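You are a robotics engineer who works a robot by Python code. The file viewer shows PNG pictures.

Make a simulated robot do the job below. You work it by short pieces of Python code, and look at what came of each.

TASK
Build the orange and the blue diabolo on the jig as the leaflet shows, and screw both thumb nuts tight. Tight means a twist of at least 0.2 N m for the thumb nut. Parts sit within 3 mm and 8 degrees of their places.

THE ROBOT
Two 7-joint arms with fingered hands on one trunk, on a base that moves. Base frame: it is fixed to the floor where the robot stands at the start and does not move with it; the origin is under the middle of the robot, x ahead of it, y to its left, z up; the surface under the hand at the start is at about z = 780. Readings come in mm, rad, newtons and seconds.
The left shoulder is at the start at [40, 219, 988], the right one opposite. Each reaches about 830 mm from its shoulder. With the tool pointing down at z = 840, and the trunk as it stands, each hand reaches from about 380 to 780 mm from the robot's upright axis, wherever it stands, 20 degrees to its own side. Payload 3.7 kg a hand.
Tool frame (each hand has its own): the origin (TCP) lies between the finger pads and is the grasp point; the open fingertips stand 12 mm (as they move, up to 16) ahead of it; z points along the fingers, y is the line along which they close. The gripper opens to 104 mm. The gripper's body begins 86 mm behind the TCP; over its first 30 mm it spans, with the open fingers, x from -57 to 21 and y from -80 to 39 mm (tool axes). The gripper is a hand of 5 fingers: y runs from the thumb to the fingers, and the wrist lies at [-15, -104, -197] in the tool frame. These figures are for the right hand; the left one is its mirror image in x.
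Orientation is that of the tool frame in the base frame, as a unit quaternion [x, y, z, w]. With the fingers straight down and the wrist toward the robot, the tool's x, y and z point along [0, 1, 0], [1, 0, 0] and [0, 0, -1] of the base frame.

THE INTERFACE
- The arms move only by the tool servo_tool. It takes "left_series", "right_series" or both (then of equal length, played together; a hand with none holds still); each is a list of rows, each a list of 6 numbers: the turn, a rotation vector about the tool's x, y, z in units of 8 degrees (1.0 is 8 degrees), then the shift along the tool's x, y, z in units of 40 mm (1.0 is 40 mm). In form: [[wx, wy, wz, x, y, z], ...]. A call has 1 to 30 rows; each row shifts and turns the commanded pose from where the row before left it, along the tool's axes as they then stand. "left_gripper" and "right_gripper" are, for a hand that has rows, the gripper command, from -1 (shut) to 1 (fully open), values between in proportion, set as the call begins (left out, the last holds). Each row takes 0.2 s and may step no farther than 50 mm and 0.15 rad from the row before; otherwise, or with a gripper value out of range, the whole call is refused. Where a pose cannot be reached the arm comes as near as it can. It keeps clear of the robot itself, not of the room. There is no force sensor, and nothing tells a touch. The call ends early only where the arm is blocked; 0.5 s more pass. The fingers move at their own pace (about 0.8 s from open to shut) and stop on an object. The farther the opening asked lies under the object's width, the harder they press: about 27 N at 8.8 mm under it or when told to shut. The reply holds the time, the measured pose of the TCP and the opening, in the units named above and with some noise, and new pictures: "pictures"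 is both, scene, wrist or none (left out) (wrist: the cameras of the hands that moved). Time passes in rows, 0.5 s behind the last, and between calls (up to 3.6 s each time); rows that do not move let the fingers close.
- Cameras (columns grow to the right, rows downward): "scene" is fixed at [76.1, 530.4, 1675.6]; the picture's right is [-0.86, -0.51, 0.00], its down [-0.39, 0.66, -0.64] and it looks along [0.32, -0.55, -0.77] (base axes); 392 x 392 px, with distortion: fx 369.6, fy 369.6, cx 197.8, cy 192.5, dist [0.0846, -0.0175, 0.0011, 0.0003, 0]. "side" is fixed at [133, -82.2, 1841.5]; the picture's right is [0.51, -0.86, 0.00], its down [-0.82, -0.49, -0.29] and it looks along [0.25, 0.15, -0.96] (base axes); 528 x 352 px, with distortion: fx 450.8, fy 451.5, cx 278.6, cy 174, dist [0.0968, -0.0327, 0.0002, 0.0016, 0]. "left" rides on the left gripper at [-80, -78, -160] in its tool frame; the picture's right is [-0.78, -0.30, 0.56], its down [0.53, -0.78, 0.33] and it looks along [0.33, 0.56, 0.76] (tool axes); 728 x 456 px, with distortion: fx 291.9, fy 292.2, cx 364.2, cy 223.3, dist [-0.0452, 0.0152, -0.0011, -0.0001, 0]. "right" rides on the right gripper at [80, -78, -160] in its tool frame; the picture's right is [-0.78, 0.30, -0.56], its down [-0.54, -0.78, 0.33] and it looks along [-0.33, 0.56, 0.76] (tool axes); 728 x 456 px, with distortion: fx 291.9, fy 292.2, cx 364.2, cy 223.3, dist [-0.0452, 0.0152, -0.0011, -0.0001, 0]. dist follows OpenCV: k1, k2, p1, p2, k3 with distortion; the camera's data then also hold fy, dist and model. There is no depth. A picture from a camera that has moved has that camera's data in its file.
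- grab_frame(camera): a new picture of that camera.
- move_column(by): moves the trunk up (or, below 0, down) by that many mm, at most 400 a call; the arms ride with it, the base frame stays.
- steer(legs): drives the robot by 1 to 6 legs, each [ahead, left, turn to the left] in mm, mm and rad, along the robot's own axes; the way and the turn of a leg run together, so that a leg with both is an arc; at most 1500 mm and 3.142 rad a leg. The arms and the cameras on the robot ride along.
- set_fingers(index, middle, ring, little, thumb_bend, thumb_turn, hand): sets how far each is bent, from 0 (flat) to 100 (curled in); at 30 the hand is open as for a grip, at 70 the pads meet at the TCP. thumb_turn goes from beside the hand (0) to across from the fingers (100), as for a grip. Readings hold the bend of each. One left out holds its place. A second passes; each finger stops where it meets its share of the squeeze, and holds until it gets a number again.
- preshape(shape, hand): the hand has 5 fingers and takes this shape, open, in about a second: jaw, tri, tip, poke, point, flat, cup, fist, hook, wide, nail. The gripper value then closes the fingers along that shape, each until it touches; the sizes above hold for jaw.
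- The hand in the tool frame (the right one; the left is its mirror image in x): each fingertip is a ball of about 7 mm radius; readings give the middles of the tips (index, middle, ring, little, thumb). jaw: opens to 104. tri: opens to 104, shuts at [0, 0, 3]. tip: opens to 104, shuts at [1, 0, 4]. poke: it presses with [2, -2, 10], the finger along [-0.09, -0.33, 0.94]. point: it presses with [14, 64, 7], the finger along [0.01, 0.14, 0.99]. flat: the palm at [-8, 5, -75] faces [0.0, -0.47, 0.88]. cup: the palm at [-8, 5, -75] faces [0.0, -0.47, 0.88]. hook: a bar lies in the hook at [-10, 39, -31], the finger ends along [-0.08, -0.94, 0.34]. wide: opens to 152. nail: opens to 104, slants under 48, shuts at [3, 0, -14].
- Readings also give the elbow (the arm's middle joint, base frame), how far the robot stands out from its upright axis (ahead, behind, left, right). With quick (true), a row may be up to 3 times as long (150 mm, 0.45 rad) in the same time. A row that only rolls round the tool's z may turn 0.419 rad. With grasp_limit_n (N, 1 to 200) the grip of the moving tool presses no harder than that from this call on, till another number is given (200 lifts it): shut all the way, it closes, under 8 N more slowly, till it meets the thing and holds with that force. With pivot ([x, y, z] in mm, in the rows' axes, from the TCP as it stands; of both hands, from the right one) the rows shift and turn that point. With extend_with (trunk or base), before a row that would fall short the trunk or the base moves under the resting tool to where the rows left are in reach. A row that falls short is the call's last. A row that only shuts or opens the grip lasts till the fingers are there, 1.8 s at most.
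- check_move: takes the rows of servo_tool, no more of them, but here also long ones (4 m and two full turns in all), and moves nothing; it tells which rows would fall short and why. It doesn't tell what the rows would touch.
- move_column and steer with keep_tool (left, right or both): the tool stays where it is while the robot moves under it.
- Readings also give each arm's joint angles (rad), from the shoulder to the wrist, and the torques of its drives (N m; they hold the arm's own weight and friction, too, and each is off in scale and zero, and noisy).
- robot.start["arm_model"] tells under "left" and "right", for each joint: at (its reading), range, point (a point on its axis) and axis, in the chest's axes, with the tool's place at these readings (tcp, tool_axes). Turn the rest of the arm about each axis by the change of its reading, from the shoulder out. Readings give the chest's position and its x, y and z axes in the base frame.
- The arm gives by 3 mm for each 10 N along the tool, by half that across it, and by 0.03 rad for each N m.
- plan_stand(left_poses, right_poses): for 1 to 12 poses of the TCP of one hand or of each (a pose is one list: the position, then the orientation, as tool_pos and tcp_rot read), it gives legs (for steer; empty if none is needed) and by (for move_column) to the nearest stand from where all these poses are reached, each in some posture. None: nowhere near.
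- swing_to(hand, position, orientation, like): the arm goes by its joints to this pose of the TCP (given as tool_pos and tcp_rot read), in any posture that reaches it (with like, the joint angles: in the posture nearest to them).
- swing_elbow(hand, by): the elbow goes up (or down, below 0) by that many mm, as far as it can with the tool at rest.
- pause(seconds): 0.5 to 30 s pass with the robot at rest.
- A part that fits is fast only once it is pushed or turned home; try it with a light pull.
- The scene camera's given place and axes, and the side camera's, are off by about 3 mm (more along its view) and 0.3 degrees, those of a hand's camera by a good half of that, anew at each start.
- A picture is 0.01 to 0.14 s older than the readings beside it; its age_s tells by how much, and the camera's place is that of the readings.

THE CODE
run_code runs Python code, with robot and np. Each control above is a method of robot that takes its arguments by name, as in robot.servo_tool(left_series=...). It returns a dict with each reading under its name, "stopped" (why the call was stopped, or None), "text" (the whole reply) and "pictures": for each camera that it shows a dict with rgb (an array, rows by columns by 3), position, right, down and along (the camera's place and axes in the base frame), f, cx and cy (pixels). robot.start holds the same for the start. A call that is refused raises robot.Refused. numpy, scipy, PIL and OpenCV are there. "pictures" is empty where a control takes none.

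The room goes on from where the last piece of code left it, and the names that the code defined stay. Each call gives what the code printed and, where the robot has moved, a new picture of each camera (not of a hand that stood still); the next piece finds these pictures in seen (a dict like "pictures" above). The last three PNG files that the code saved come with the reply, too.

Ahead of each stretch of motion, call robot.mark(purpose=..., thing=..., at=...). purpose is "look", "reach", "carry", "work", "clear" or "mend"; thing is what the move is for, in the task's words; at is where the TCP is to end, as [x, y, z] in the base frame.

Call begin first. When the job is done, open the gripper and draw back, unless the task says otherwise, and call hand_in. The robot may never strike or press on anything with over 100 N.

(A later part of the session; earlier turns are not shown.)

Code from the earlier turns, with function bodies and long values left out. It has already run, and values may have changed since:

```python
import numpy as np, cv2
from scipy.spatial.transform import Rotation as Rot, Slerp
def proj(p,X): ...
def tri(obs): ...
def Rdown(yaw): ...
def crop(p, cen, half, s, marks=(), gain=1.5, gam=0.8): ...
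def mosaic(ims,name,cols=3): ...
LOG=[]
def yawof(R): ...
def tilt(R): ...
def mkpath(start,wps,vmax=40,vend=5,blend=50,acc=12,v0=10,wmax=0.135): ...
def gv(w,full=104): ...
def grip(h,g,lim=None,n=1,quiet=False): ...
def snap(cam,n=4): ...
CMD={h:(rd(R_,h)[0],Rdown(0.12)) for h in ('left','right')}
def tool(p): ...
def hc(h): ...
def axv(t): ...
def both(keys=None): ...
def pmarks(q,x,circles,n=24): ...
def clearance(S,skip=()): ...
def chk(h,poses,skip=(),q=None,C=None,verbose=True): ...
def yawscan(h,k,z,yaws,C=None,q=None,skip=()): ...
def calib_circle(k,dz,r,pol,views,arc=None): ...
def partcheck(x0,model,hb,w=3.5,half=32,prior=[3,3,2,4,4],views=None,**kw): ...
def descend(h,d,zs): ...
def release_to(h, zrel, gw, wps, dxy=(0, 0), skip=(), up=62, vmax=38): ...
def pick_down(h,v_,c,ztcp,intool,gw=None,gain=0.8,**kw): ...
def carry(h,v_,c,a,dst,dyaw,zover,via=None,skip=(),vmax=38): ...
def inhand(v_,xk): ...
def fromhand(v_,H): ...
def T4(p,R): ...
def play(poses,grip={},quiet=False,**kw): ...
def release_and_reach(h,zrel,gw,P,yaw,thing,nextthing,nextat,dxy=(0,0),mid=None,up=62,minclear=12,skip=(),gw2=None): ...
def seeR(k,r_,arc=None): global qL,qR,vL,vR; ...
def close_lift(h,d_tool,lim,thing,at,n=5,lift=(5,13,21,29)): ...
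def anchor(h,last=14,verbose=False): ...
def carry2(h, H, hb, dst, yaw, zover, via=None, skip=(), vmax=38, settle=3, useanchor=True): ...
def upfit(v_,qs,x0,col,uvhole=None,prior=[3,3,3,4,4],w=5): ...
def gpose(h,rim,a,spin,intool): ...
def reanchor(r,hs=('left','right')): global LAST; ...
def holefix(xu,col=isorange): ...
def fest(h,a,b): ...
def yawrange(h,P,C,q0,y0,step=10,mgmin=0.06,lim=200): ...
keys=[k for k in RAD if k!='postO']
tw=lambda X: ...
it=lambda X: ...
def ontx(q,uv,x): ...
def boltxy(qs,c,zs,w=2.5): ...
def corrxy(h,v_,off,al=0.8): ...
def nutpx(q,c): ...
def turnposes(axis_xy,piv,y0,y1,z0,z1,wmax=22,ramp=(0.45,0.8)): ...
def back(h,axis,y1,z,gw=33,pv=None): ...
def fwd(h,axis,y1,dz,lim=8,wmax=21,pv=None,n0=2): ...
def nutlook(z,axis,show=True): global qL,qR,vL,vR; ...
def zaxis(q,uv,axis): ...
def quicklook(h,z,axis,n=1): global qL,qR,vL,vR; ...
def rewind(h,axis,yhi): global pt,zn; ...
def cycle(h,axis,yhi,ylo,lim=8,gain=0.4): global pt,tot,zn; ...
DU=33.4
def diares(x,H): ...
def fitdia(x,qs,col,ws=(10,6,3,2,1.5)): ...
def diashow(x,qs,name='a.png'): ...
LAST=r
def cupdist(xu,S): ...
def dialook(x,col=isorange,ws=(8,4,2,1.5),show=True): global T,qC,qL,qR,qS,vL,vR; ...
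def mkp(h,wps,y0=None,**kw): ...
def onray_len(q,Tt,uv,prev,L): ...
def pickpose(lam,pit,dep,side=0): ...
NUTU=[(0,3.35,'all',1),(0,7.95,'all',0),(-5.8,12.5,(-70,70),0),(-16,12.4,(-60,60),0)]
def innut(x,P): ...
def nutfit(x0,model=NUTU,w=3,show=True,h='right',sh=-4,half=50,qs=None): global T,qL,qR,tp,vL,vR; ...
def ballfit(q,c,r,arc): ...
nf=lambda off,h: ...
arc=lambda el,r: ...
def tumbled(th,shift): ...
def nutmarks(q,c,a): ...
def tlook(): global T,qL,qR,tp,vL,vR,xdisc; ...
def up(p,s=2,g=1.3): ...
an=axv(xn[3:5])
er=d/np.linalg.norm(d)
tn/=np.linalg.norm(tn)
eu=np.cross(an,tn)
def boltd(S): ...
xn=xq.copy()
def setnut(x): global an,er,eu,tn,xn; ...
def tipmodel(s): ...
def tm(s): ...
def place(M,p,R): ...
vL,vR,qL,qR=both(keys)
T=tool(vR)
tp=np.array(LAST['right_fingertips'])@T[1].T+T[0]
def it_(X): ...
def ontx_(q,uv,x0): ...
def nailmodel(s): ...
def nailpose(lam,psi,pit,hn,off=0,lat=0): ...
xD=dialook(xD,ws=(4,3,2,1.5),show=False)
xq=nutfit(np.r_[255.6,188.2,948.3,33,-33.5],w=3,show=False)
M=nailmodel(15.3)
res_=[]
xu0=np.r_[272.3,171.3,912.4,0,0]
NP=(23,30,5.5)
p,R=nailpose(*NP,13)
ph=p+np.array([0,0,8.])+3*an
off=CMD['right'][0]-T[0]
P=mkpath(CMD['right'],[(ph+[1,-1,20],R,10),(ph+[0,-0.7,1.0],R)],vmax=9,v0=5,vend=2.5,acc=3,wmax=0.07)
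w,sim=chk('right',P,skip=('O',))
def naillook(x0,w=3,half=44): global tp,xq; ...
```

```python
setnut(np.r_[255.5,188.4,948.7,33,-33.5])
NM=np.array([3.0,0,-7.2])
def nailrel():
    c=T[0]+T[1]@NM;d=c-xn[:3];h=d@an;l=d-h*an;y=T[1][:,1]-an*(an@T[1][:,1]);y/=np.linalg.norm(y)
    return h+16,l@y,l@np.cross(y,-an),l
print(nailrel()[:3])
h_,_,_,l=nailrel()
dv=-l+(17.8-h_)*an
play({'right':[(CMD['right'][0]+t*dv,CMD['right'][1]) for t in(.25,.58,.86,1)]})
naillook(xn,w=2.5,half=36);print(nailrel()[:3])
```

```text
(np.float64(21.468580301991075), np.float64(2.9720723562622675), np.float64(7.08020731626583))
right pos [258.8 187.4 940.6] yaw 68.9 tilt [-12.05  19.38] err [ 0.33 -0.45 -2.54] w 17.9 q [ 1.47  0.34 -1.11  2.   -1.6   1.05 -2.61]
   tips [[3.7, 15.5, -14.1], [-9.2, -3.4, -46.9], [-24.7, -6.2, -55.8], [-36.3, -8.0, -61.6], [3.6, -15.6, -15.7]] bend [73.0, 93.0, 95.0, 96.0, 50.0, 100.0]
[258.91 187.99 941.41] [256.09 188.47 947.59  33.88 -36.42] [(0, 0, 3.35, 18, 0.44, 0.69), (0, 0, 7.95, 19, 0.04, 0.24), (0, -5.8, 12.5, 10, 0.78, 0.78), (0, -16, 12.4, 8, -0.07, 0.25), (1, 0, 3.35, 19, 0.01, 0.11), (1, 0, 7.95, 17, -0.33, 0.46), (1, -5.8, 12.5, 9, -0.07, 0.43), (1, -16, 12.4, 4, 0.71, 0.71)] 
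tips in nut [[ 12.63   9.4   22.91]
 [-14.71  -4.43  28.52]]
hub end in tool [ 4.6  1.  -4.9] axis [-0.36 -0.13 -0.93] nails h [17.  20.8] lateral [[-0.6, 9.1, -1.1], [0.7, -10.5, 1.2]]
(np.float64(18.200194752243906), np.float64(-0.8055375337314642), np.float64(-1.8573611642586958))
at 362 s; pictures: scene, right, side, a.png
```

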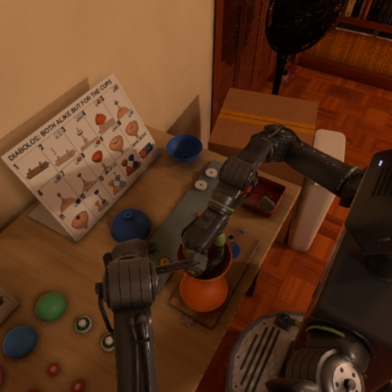

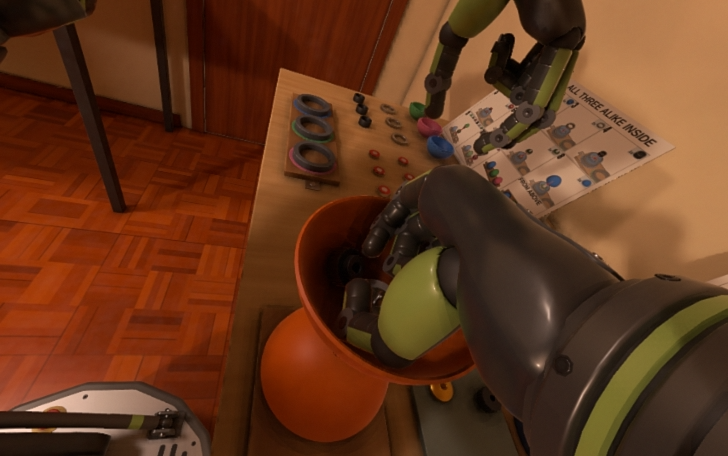

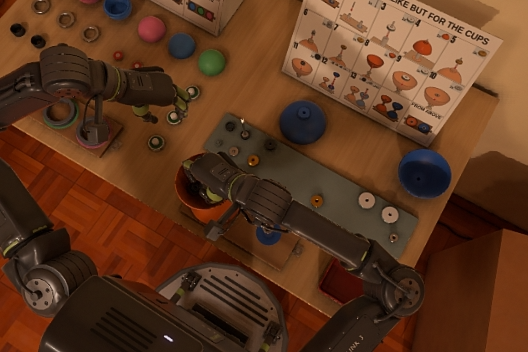

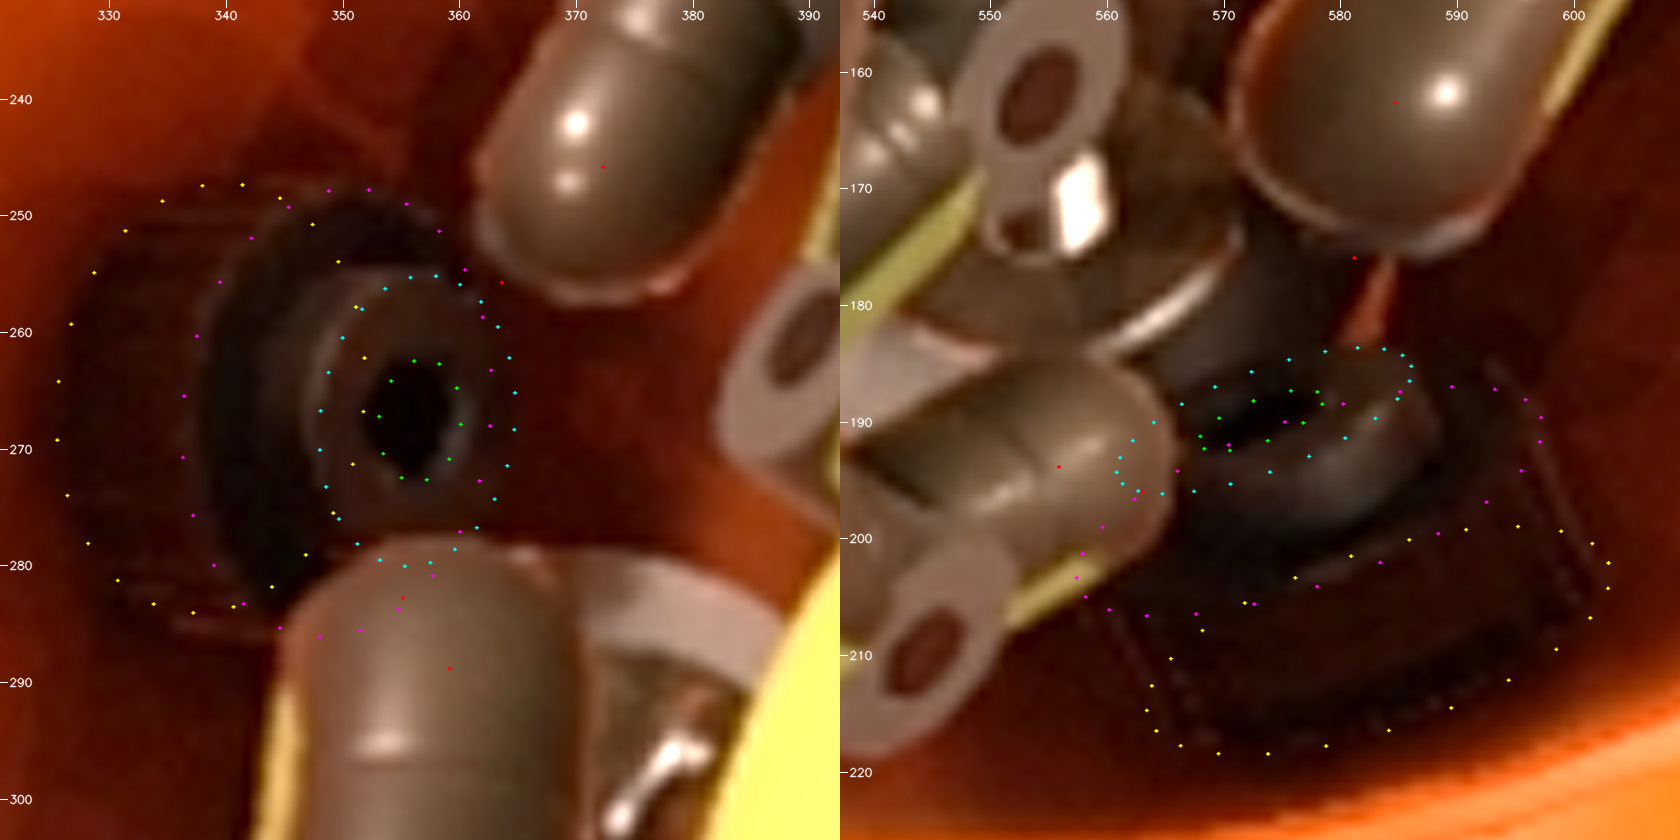

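```python
dv=-7.0*an+0.7*T[1][:,1]+0.7*np.cross(T[1][:,1],-an)
play({'right':[(CMD['right'][0]+t*dv,CMD['right'][1]) for t in(.22,.48,.72,.9,1)]})
print(fest('right',LOG[-2],LOG[-1]))
xD=dialook(xD,ws=(4,3,2,1.5),show=False)
naillook(xq,w=3,half=36);print(nailrel()[:3])
```

```text
right pos [254.9 191.7 937.6] yaw 68.9 tilt [-12.05  19.38] err [ 0.07 -0.27 -1.  ] w 17.9 q [ 1.47  0.33 -1.12  2.   -1.62  1.04 -2.6 ]
   tips [[3.7, 15.5, -14.1], [-9.2, -3.4, -46.9], [-24.7, -6.2, -55.8], [-36.3, -8.0, -61.6], [3.6, -15.6, -15.7]] bend [73.0, 93.0, 95.0, 96.0, 50.0, 100.0]
dtq [ 0.71  0.03 -0.11 -0.09  0.03  0.11  0.01] F on tool [-0.06  0.43 -0.54] Jz [ 0.28 -0.04  0.42 -0.03  0.   -0.16  0.02] res [ 0.56 -0.09 -0.33 -0.06  0.03  0.14  0.01]
[-0.06  0.43 -0.54]
tcp [ 339.94  298.42 1015.53] dia [271.61 172.11 878.05  -0.56   1.01] e 0.17 tilt 1.2 dir 119 head top [271.84 171.68 854.06]
[256.29 192.8  937.37] [254.89 189.98 947.67  38.13 -39.49] [(0, 0, 3.35, 23, -0.17, 0.4), (0, 0, 7.95, 15, -0.25, 0.3), (0, -5.8, 12.5, 6, 0.79, 0.79), (0, -16, 12.4, 10, 0.8, 0.95), (1, 0, 3.35, 22, -0.41, 0.41), (1, 0, 7.95, 21, -0.42, 0.58), (1, -5.8, 12.5, 14, 0.22, 0.38), (1, -16, 12.4, 13, 0.45, 0.54)] 
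tips in nut [[ 13.69   9.01  17.21]
 [-13.68  -4.55  23.28]]
hub end in tool [  3.7  -0.4 -10.1] axis [-0.42 -0.15 -0.9 ] nails h [11.6 15.7] lateral [[-1.8, 9.8, -0.8], [-0.2, -9.7, 1.7]]
(np.float64(11.649035386112462), np.float64(1.016524377323456), np.float64(-1.5631378568227565))
at 364 s; pictures: scene, right, side, a.png
```

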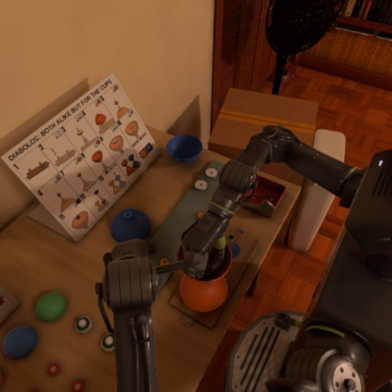

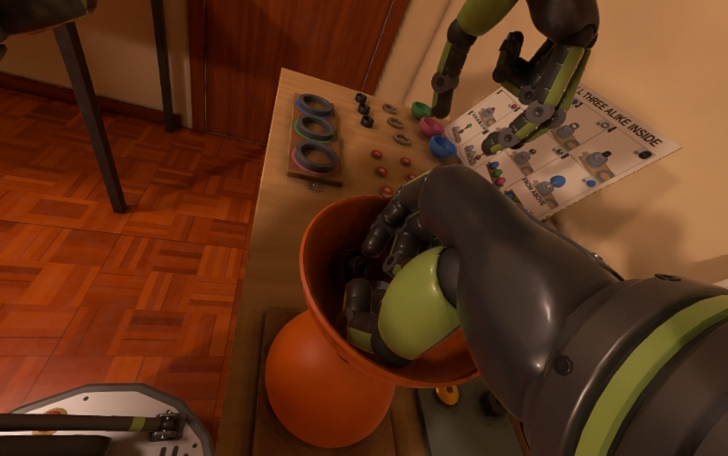

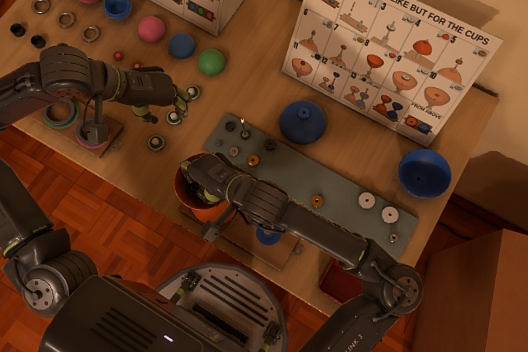

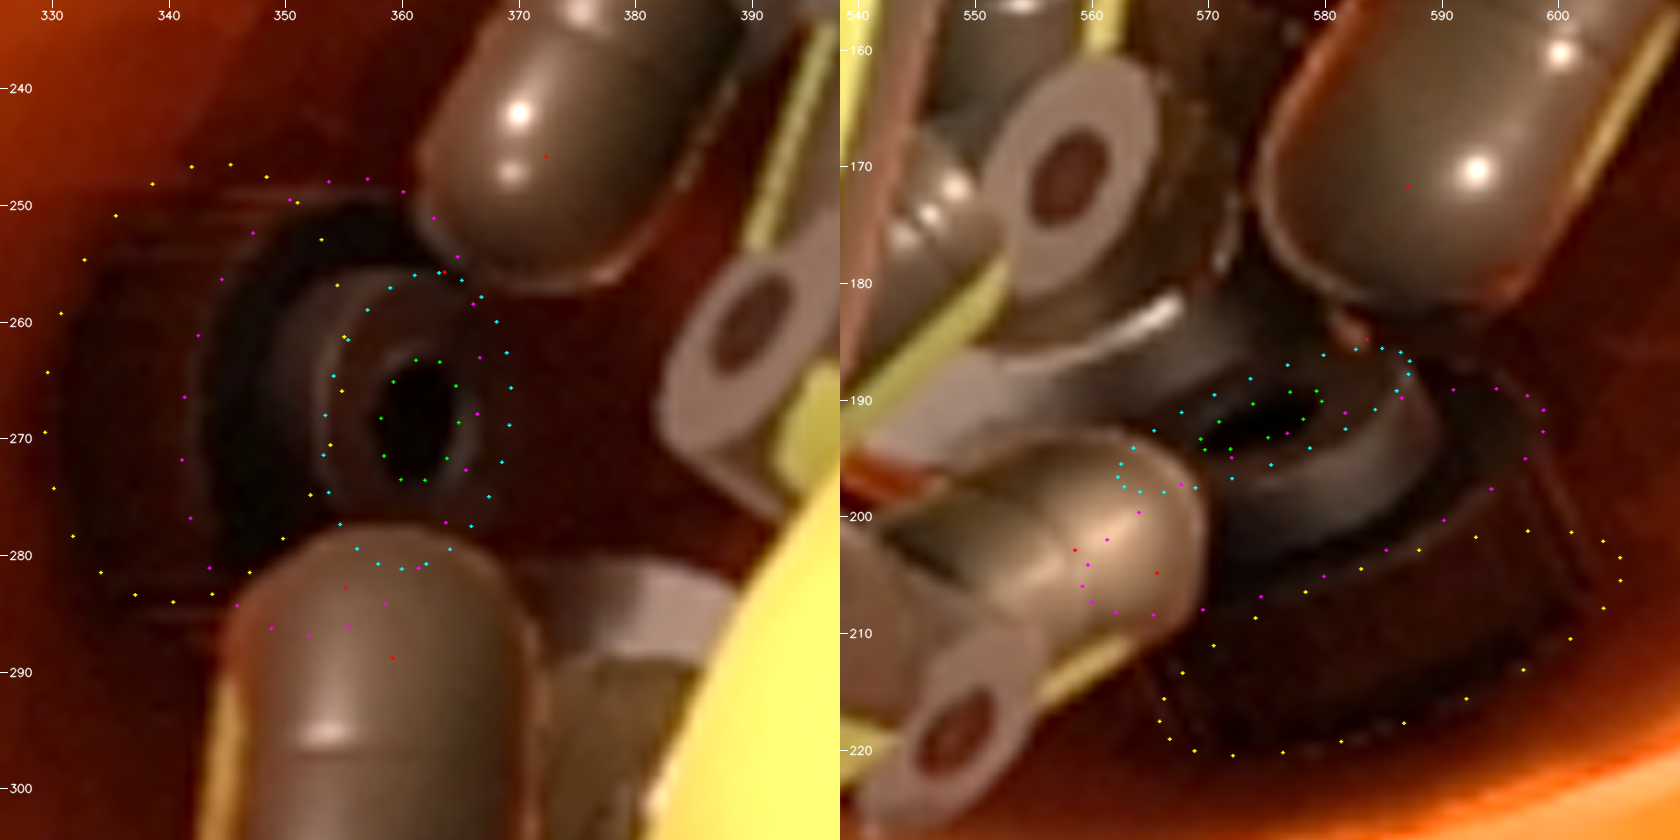

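```python
xu=np.r_[xD[:3]+DU*axv(xD[3:5]),xD[3:5]]
xr=np.r_[xq[:3],33,-33.5];ar=axv(xr[3:5])
def nm2(s):
    M=nailmodel(s);M[:,0]+=np.where(np.arange(len(M))<27,0.8,0);M[[1]+list(range(17,27)),2]-=0.7;return M
for s in(15.5,13.5):
  M=nm2(s);S0=place(M,*T)
  for pit in(0,-3,-6,-9):
    for psi in(0,10):
        R=Rot.from_rotvec(ar*np.radians(psi)).as_matrix()@T[1]@Rot.from_rotvec([np.radians(pit),0,0]).as_matrix()
        S=place(M,T[0],R);mid=S[:2,:3].mean(0);d=mid-xr[:3];S[:,:3]-=d-ar*(d@ar);hh=(S[:2,:3]-xr[:3])@ar+16;S[:,:3]-=ar*(hh[0]-11.0);hh=(S[:2,:3]-xr[:3])@ar+16
        dd=cupdist(xu,S)[0];print(s,pit,psi,'h',hh.round(1),'idx %.1f thumb %.1f curled %.1f bolt %.1f'%(dd[2:17].min(),dd[17:27].min(),dd[27:].min(),boltd(S).min()))
dd=cupdist(xu,place(nm2(15.5),*T))[0];print('now',dd.round(1))
```

```text
15.5 0 0 h [11.  13.7] idx 1.5 thumb 1.8 curled 7.5 bolt 11.3
15.5 0 10 h [11.  13.7] idx 2.1 thumb 1.4 curled 9.0 bolt 10.8
15.5 -3 0 h [11.  12.8] idx 2.6 thumb -0.1 curled 8.1 bolt 10.4
15.5 -3 10 h [11.  12.8] idx 3.2 thumb -0.5 curled 9.9 bolt 11.3
15.5 -6 0 h [11.  11.8] idx 3.8 thumb -2.0 curled 8.0 bolt 9.5
15.5 -6 10 h [11.  11.8] idx 4.4 thumb -2.4 curled 10.8 bolt 10.4
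15.5 -9 0 h [11.  10.8] idx 5.0 thumb -3.9 curled 7.8 bolt 8.6
15.5 -9 10 h [11.  10.8] idx 5.5 thumb -4.2 curled 10.7 bolt 9.4
13.5 0 0 h [11.  13.4] idx 2.7 thumb 3.1 curled 7.5 bolt 11.2
13.5 0 10 h [11.  13.4] idx 3.2 thumb 2.7 curled 9.0 bolt 10.5
13.5 -3 0 h [11.  12.6] idx 3.8 thumb 1.2 curled 8.1 bolt 10.4
13.5 -3 10 h [11.  12.6] idx 4.3 thumb 0.9 curled 9.9 bolt 11.0
13.5 -6 0 h [11.  11.8] idx 5.0 thumb -0.6 curled 8.0 bolt 9.5
13.5 -6 10 h [11.  11.8] idx 5.5 thumb -0.9 curled 10.8 bolt 10.4
13.5 -9 0 h [11. 11.] idx 6.1 thumb -2.4 curled 7.8 bolt 8.6
13.5 -9 10 h [11. 11.] idx 6.7 thumb -2.7 curled 10.8 bolt 9.4
now [13.3 15.4 10.9  9.   7.   4.6  2.   2.   2.5  2.4  3.   6.5  6.5 16.1 25.6 35.1 44.6 13.4 11.8  9.3  6.2  2.5  2.5  5.6  7.5  8.3  8.1 30.1 13.7 27.  13.3
 16.3  5.7  6.8 17.4]
at 364 s; pictures: none, as the robot has not moved
```

```python
p0,R0c=CMD['right'];pv=np.array([3.5,10,-6.9]);P=[]
for t in(.25,.55,.82,1):
    R=R0c@Rot.from_rotvec([np.radians(-4.5*t),0,0]).as_matrix();P.append((p0+R0c@pv-R@pv-1.0*t*an+0.8*t*np.cross(R0c[:,1],-an),R))
play({'right':P})
print(fest('right',LOG[-2],LOG[-1]))
xD=dialook(xD,ws=(4,3,2,1.5),show=False)
naillook(np.r_[xq[:3],33,-33.5],w=3,half=36)
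```

```text
right pos [253.2 192.3 936. ] yaw 67.7 tilt [-10.44  23.26] err [-0.56 -1.04 -1.79] w 17.5 q [ 1.42  0.36 -1.12  2.07 -1.71  0.98 -2.56]
   tips [[3.7, 15.5, -14.1], [-9.2, -3.4, -46.9], [-24.7, -6.2, -55.8], [-36.3, -8.0, -61.6], [3.6, -15.6, -15.7]] bend [73.0, 93.0, 95.0, 96.0, 50.0, 100.0]
dtq [-1.13  0.86 -0.21  0.58  0.   -0.04 -0.09] F on tool [0.67 2.7  1.1 ] Jz [ 0.28 -0.05  0.42 -0.02 -0.01 -0.17  0.02] res [-0.79  0.27  0.33  0.23 -0.19 -0.56 -0.04]
[0.67 2.7  1.1 ]
tcp [ 339.9   298.43 1015.6 ] dia [271.33 172.67 878.48  -1.8    0.93] e 0.12 tilt 2.0 dir 153 head top [272.08 172.28 854.5 ]
[254.41 193.21 936.03] [254.43 191.5  947.75  45.61 -43.47] [(0, 0, 3.35, 1, 1.0, 1.0), (0, 0, 7.95, 12, -0.07, 0.31), (0, -5.8, 12.5, 11, 0.24, 0.28), (0, -16, 12.4, 1, 0.07, 0.07), (1, 0, 3.35, 3, 0.06, 0.12), (1, 0, 7.95, 27, 0.04, 0.34), (1, -5.8, 12.5, 10, -0.11, 0.73), (1, -16, 12.4, 4, -0.57, 0.57)] 
tips in nut [[ 10.73   8.17  17.11]
 [-16.68  -6.07  21.07]]
hub end in tool [  3.1   2.3 -11.2] axis [-0.51 -0.08 -0.86] nails h [11.4 14.1] lateral [[-1.8, 7.3, 0.4], [-0.5, -12.6, 1.5]]
at 365 s; pictures: scene, right, side, a.png
```

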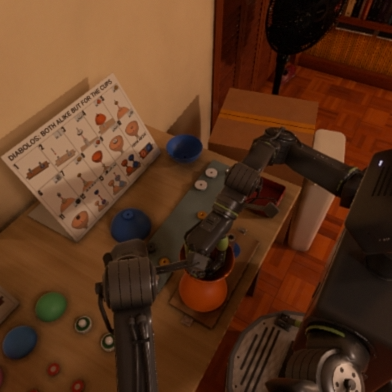

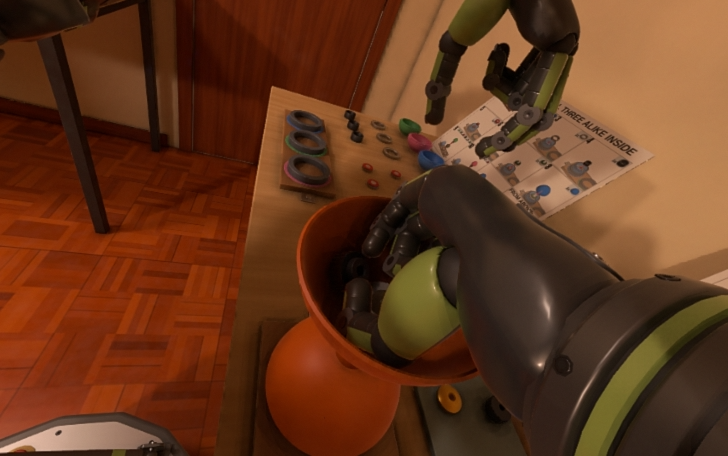

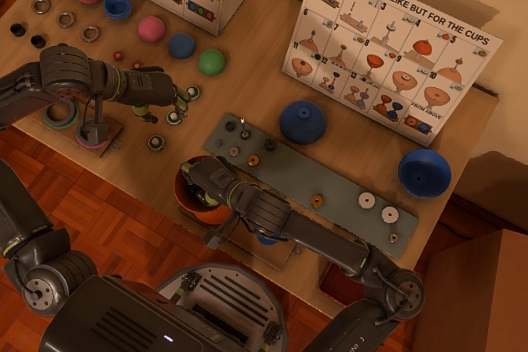

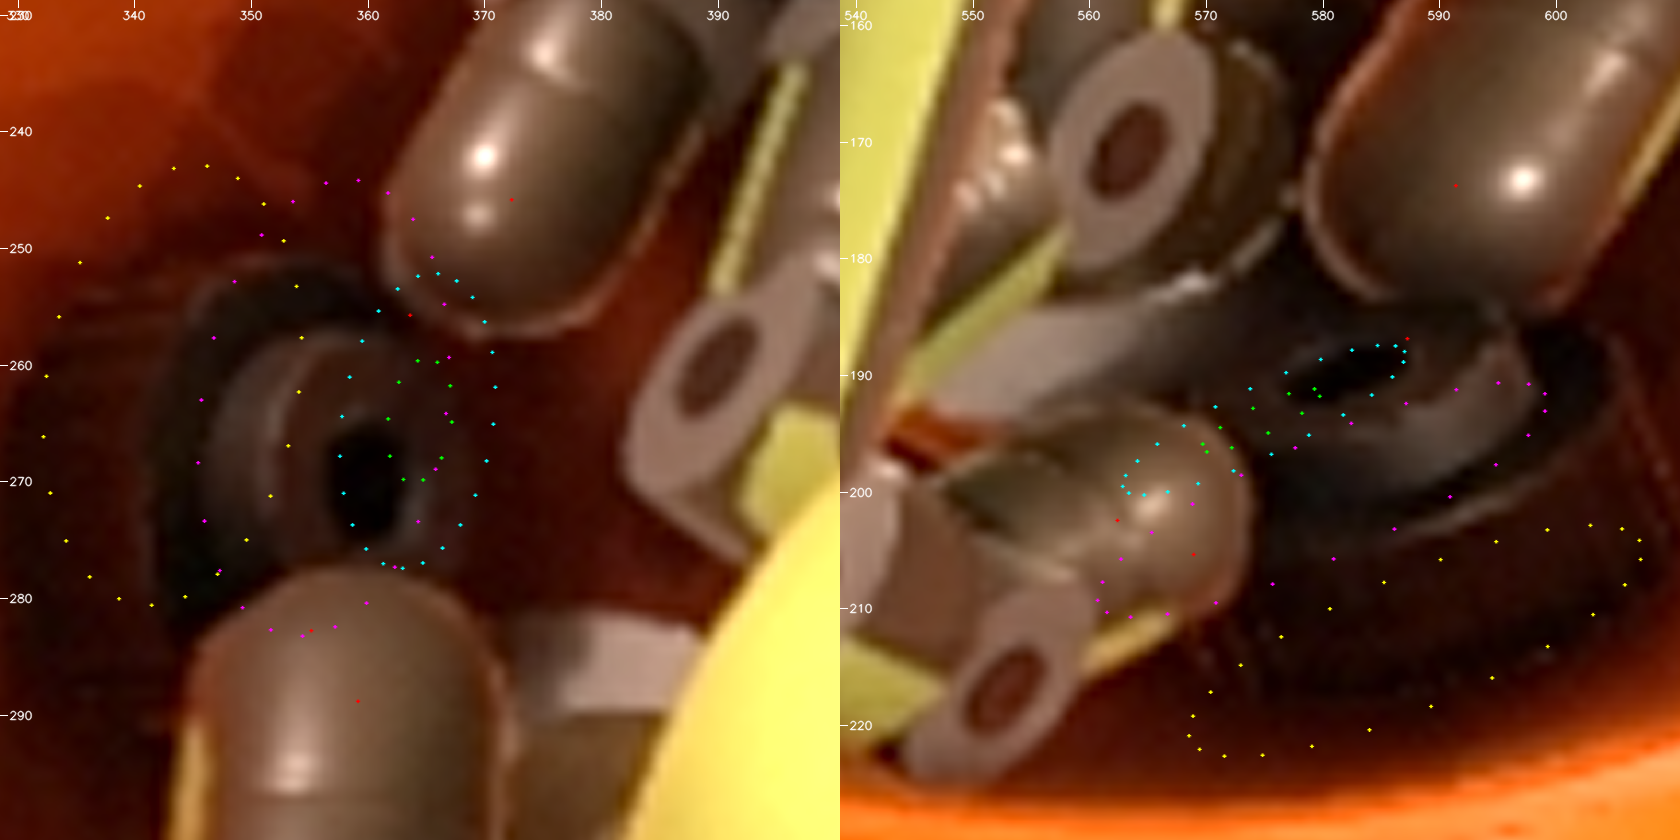

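```python
X,e=tri([(qR,np.array([359.8,270.0])),(qL,np.array([582,189.8]))]);print(X,e)
naillook(np.r_[X,31,-33],w=1.8,half=30)
xu=np.r_[xD[:3]+DU*axv(xD[3:5]),xD[3:5]];print(cupdist(xu,place(nm2(15.5),*T))[0].round(1))
```

```text
[250.91 187.5  946.98] [0.07 0.01 0.05 0.04]
[254.41 193.2  936.03] [251.05 187.35 947.11  34.54 -36.05] [(0, 0, 3.35, 22, -0.02, 0.17), (0, 0, 7.95, 15, 0.03, 0.26), (0, -5.8, 12.5, 6, 0.15, 0.41), (0, -16, 12.4, 8, 0.75, 0.95), (1, 0, 3.35, 23, -0.02, 0.19), (1, 0, 7.95, 27, 0.17, 0.53), (1, -5.8, 12.5, 8, 0.57, 0.68), (1, -16, 12.4, 6, 1.03, 1.03)] 
tips in nut [[ 16.11   8.82  17.83]
 [-11.1   -6.04  20.83]]
hub end in tool [  4.9  -2.8 -11.7] axis [-0.36 -0.05 -0.93] nails h [11.4 13.5] lateral [[-2.9, 12.5, 0.5], [-2.2, -7.5, 1.3]]
[13.1 13.3 11.5 10.1  8.4  6.3  4.   4.   5.1  5.5  6.1  9.1  9.1 18.7 28.2 37.6 46.9 10.7  8.6  5.8  2.5 -1.4 -1.4  1.6  3.5  4.2  3.9 27.9 16.4 26.  15.3
 14.8  6.2  4.1 13.1]
at 365 s; pictures: a.png
```

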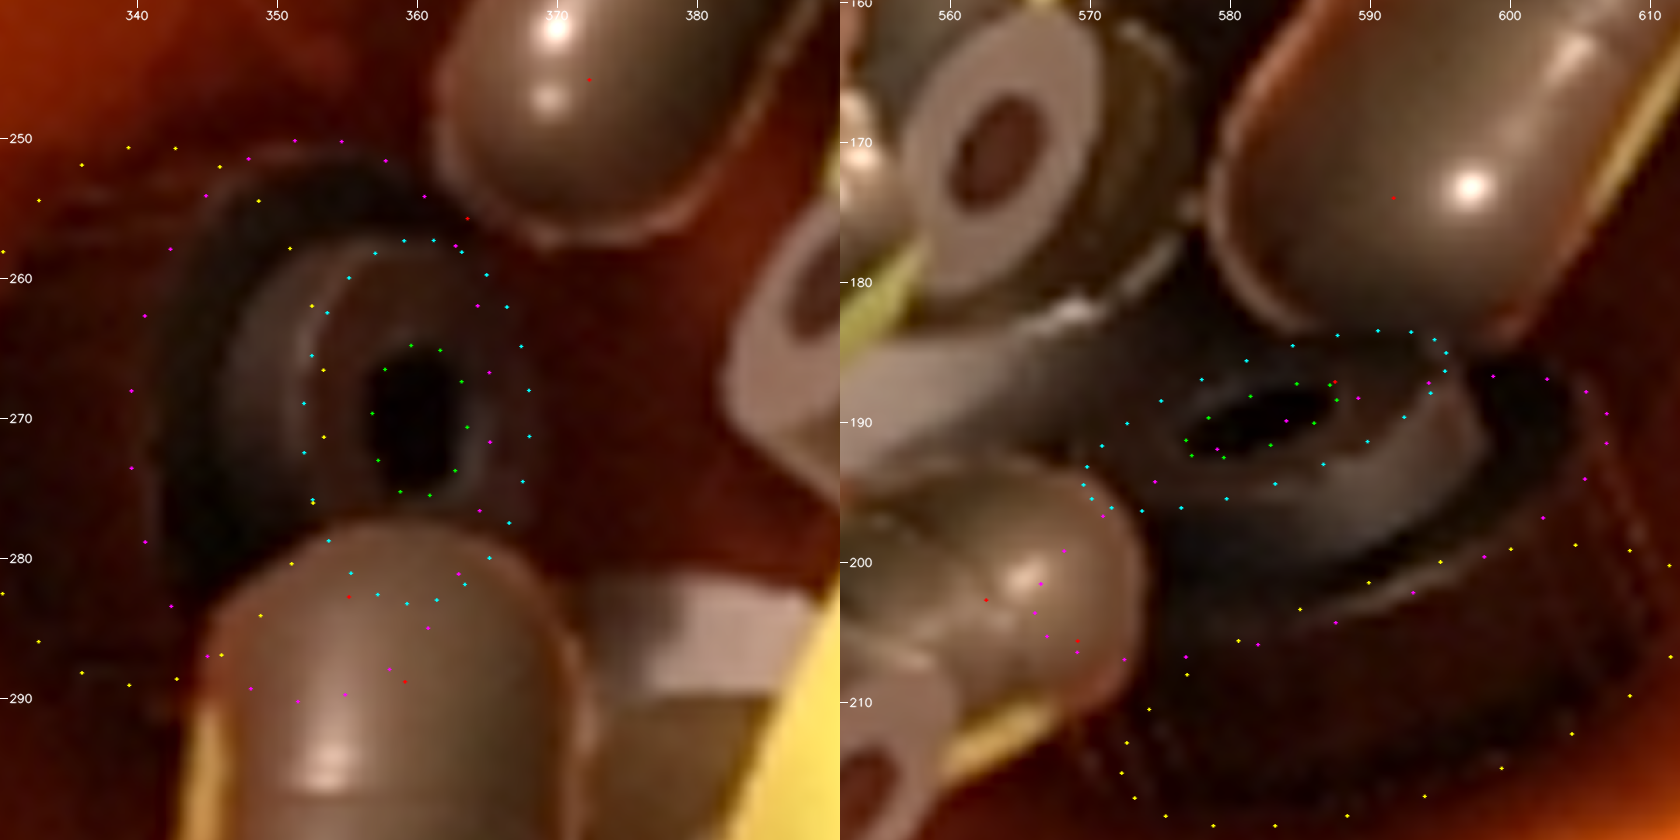

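```python
p0,R0c=CMD['right'];ar=axv(xq[3:5]);xp=np.cross(R0c[:,1],-ar);xp/=np.linalg.norm(xp);print(xp)
dv=2.0*xp-0.7*ar
play({'right':[(p0+t*dv,R0c) for t in(.4,.8,1)]})
xD=dialook(xD,ws=(4,3,2,1.5),show=False)
naillook(np.r_[xq[:3],32,-34],w=2.5,half=30)
```

```text
[-0.79  0.1   0.61]
right pos [253.7 193.6 936.2] yaw 67.7 tilt [-10.44  23.26] err [ 1.86 -0.29 -2.32] w 17.6 q [ 1.43  0.36 -1.12  2.07 -1.71  0.98 -2.55]
   tips [[3.7, 15.5, -14.1], [-9.2, -3.4, -46.9], [-24.7, -6.2, -55.8], [-36.3, -8.0, -61.6], [3.6, -15.6, -15.7]] bend [73.0, 93.0, 95.0, 96.0, 50.0, 100.0]
tcp [ 339.88  298.39 1015.43] dia [270.28 171.57 878.25  -2.57   0.36] e 0.19 tilt 2.6 dir 172 head top [271.35 171.42 854.28]
[253.28 194.33 936.96] [251.57 188.28 946.75  36.14 -33.28] [(0, 0, 3.35, 11, 0.45, 0.45), (0, 0, 7.95, 13, -0.94, 0.94), (0, -5.8, 12.5, 13, 0.29, 0.29), (0, -16, 12.4, 11, 0.07, 0.23), (1, 0, 3.35, 22, -0.12, 0.34), (1, 0, 7.95, 19, -0.01, 0.36), (1, -5.8, 12.5, 12, 1.08, 1.08), (1, -16, 12.4, 10, 0.85, 0.85)] 
tips in nut [[ 14.92  10.64  18.81]
 [-12.4   -4.24  20.09]]
hub end in tool [  3.   -2.7 -10.9] axis [-0.38  0.01 -0.92] nails h [12.1 13.1] lateral [[-0.7, 12.8, 0.4], [-0.5, -7.3, 0.1]]
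at 366 s; pictures: scene, side, a.png
```

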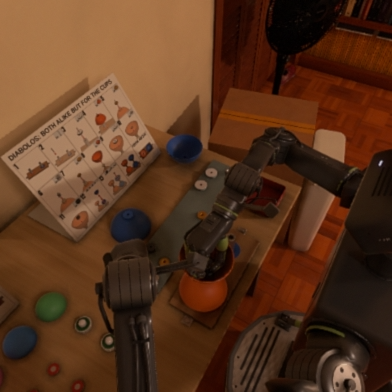

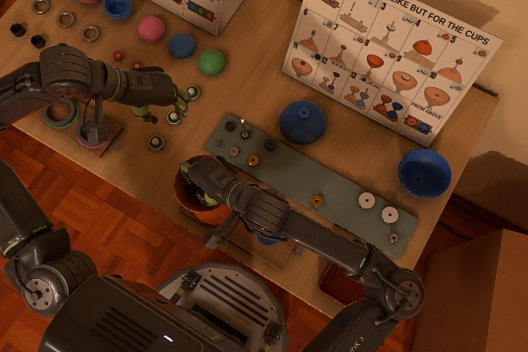

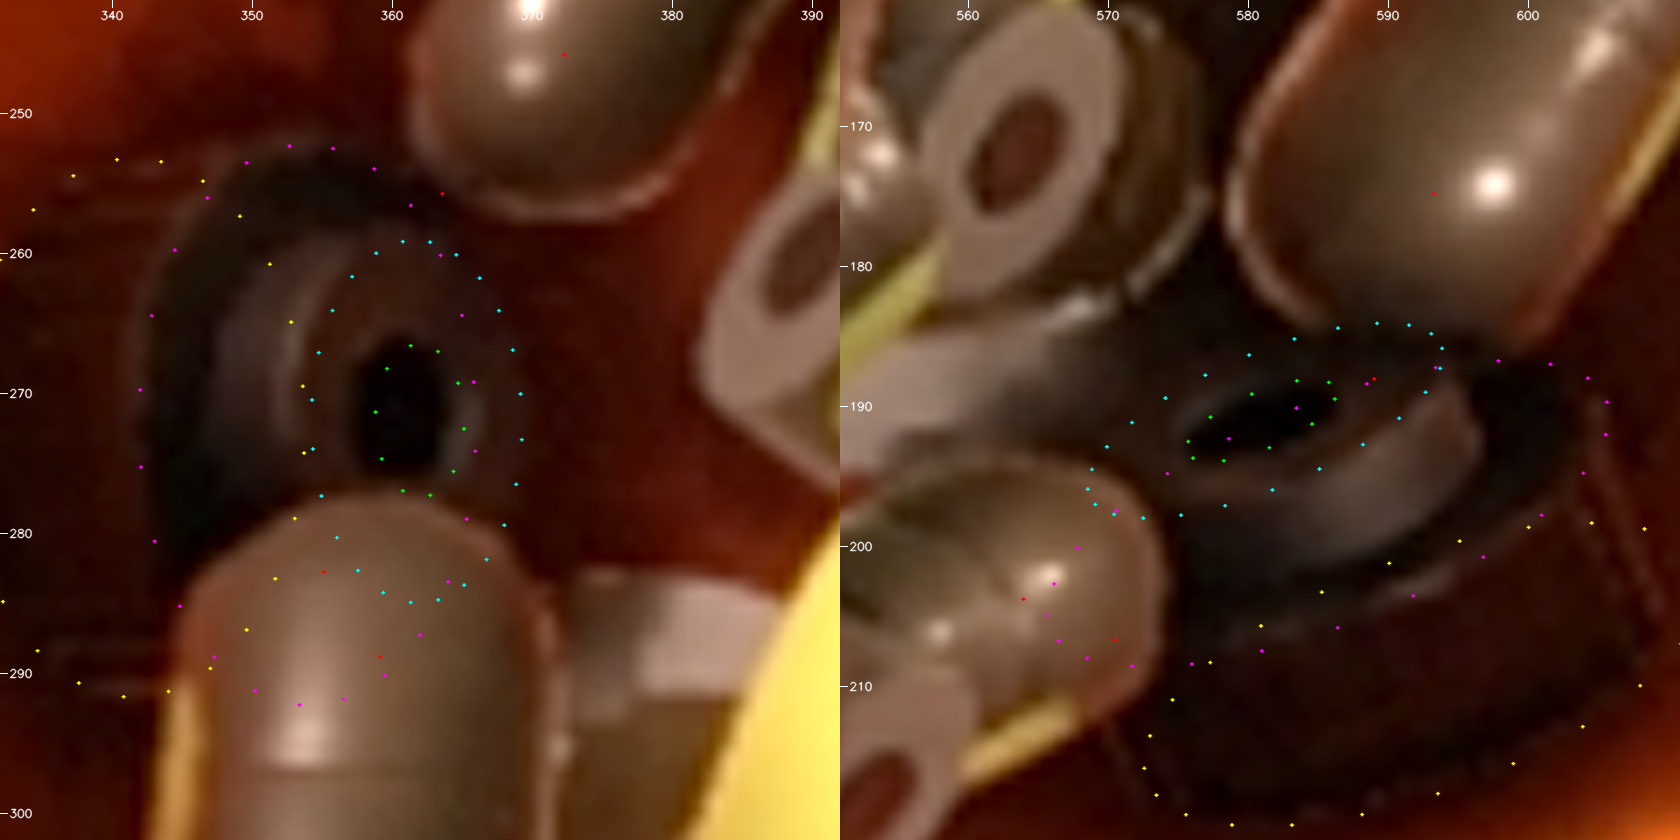

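```python
grip('right',-1,lim=5,n=1)
v1=snap('left',1);v2=snap('right',1)
mosaic([crop(v2,(358,268),34,12,[],2.6),crop(v1,(582,192),34,12,[],2.6)],'a.png',cols=2)
```

```text
right pos [253.7 193.5 936.3] yaw 67.7 tilt [-10.44  23.26] err [ 1.86 -0.39 -2.22] w 12.3 q [ 1.43  0.36 -1.12  2.07 -1.71  0.98 -2.55]
   tips [[2.8, 12.6, -13.9], [-9.1, -3.8, -46.8], [-24.7, -6.2, -55.8], [-35.4, -7.5, -63.2], [2.6, -12.7, -15.1]] bend [74.0, 94.0, 96.0, 97.0, 50.0, 100.0]
at 366 s; pictures: scene, right, side, a.png
```

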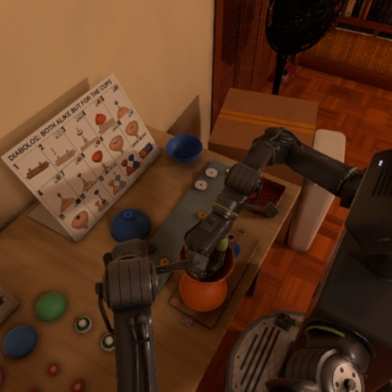

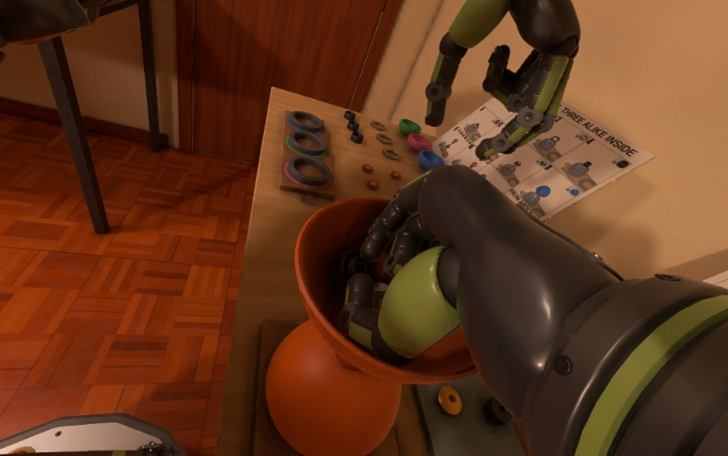

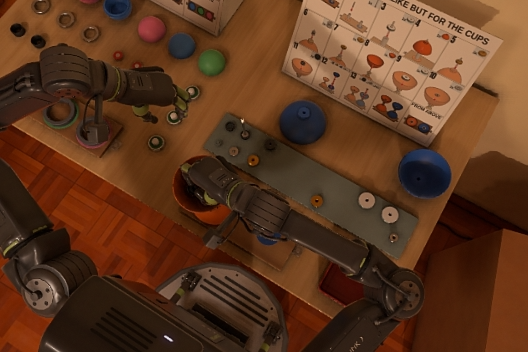

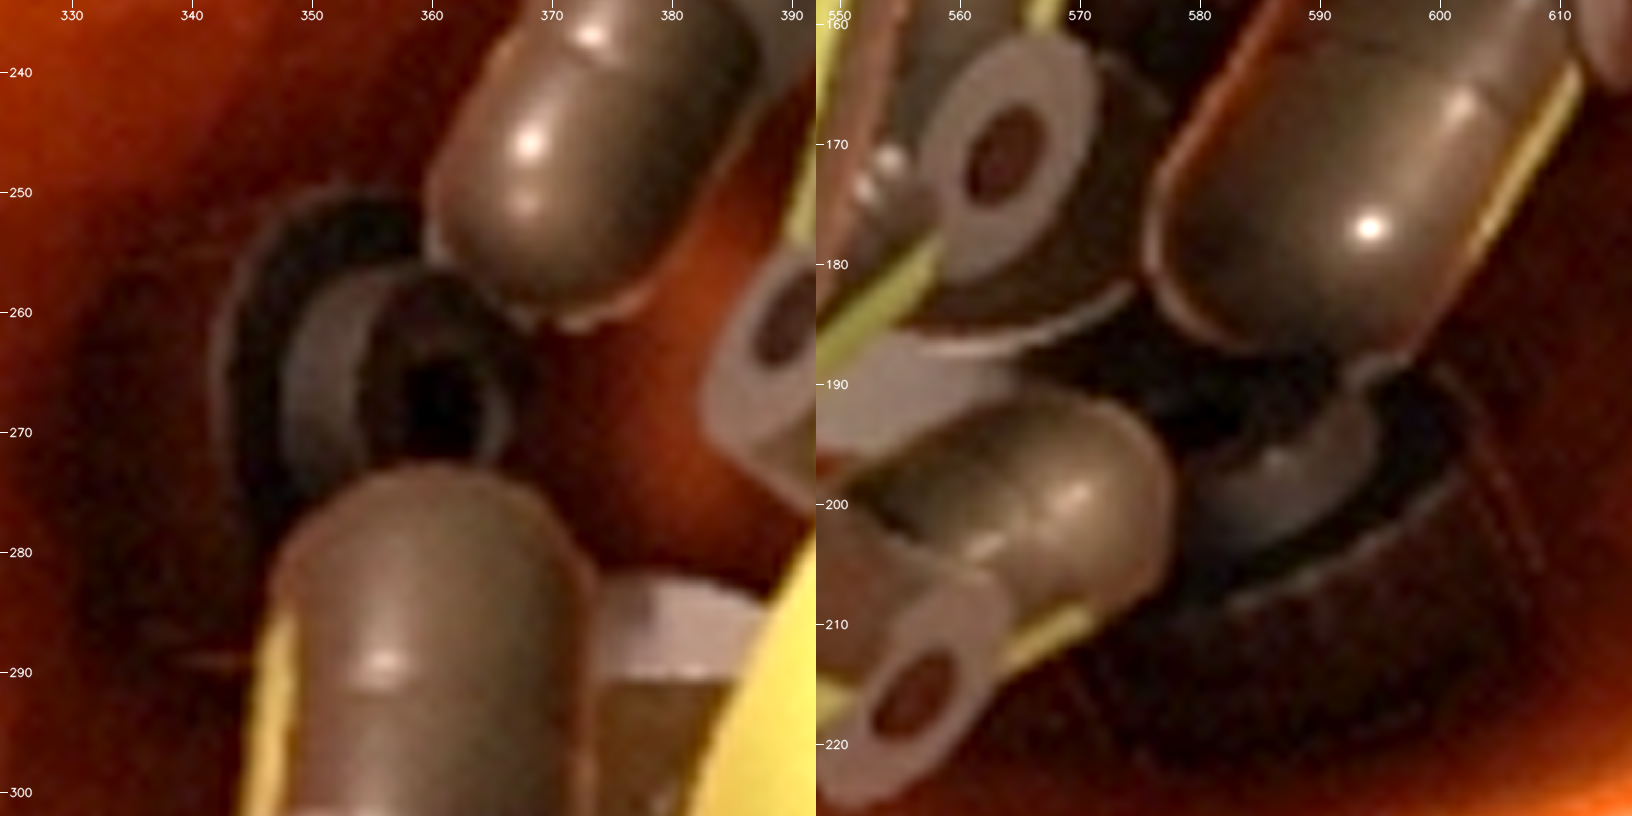

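```python
p0,R0c=CMD['right']
play({'right':[(p0+t*(np.array([0,0,14.])-5*er),R0c) for t in(.08,.22,.42,.64,.85,1)]})
v1=snap('left',1);v2=snap('right',1)
mosaic([crop(v2,(358,268),42,10,[],2.6),crop(v1,(580,186),42,10,[],2.6)],'a.png',cols=2)
```

```text
right pos [256.8 190.6 951. ] yaw 67.7 tilt [-10.44  23.26] err [ 1.45  0.28 -1.52] w 9.9 q [ 1.46  0.36 -1.09  2.05 -1.66  1.   -2.57]
   tips [[4.3, 11.4, -12.2], [-9.9, -3.1, -55.6], [-25.0, -5.7, -63.0], [-36.1, -7.8, -68.9], [2.6, -12.7, -15.1]] bend [74.0, 99.0, 100.0, 100.0, 50.0, 100.0]
at 368 s; pictures: scene, right, side, a.png
```

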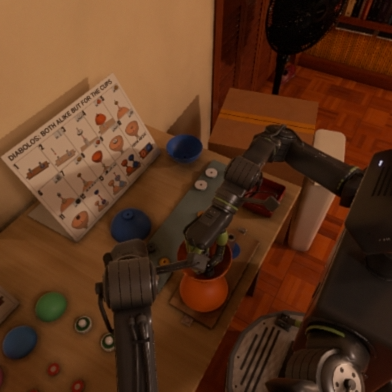

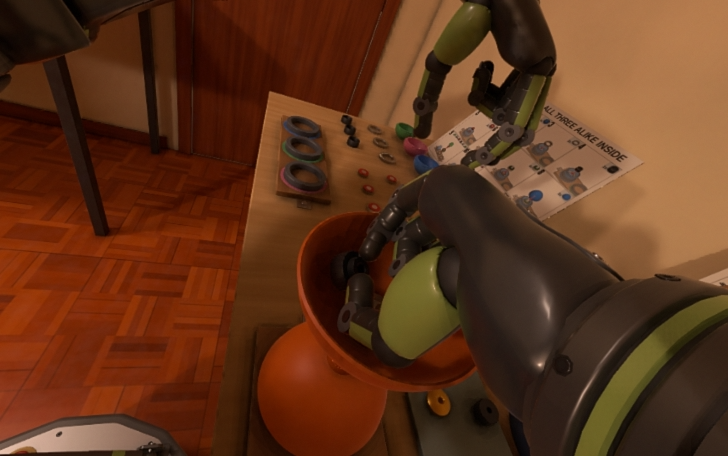

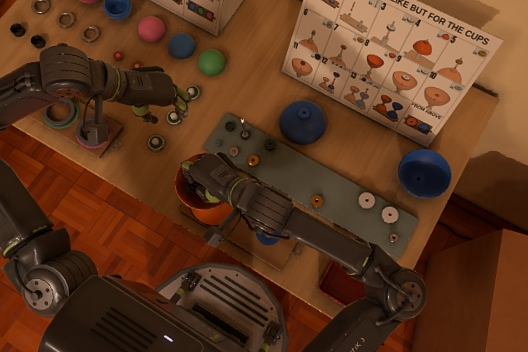

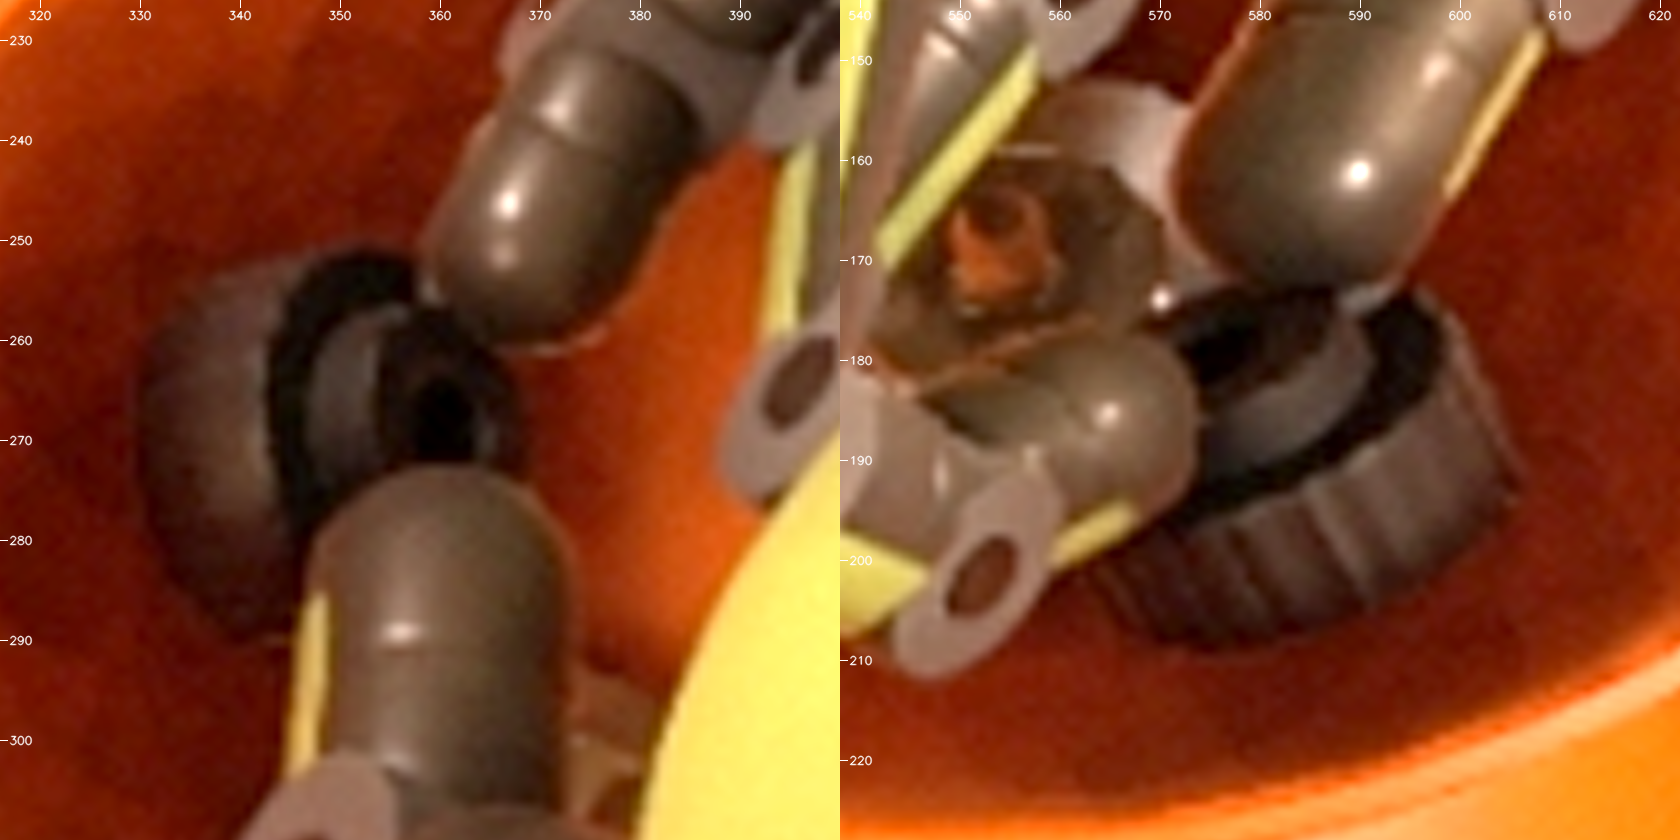

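```python
vL,vR,qL,qR=both(keys);T=tool(vR)
X,e=tri([(qR,np.array([360.3,268.3])),(qL,np.array([576,178.6]))]);print(X,e)
naillook(np.r_[X,32,-34],w=2.2,half=36)
print(LAST['time_s'])
```

```text
[254.55 187.22 962.73] [0.23 0.04 0.18 0.13]
[256.89 190.76 952.69] [255.6  187.15 961.58  35.47 -34.08] [(0, 0, 3.35, 10, 0.89, 0.91), (0, 0, 7.95, 17, -0.19, 0.35), (0, -5.8, 12.5, 13, 0.03, 0.55), (0, -16, 12.4, 16, 0.01, 0.25), (1, 0, 3.35, 13, -0.34, 0.49), (1, 0, 7.95, 26, 0.03, 0.52), (1, -5.8, 12.5, 16, 0.36, 0.43), (1, -16, 12.4, 16, 0.37, 0.37)] 
tips in nut [[  9.43   8.06  18.18]
 [-11.28  -4.22  21.73]]
hub end in tool [ 3.  -0.8 -9.2] axis [-0.37 -0.01 -0.93] nails h [11.6 14.6] lateral [[-0.3, 6.6, 0.1], [-0.9, -6.5, 0.4]]
368.1
at 368 s; pictures: a.png
```

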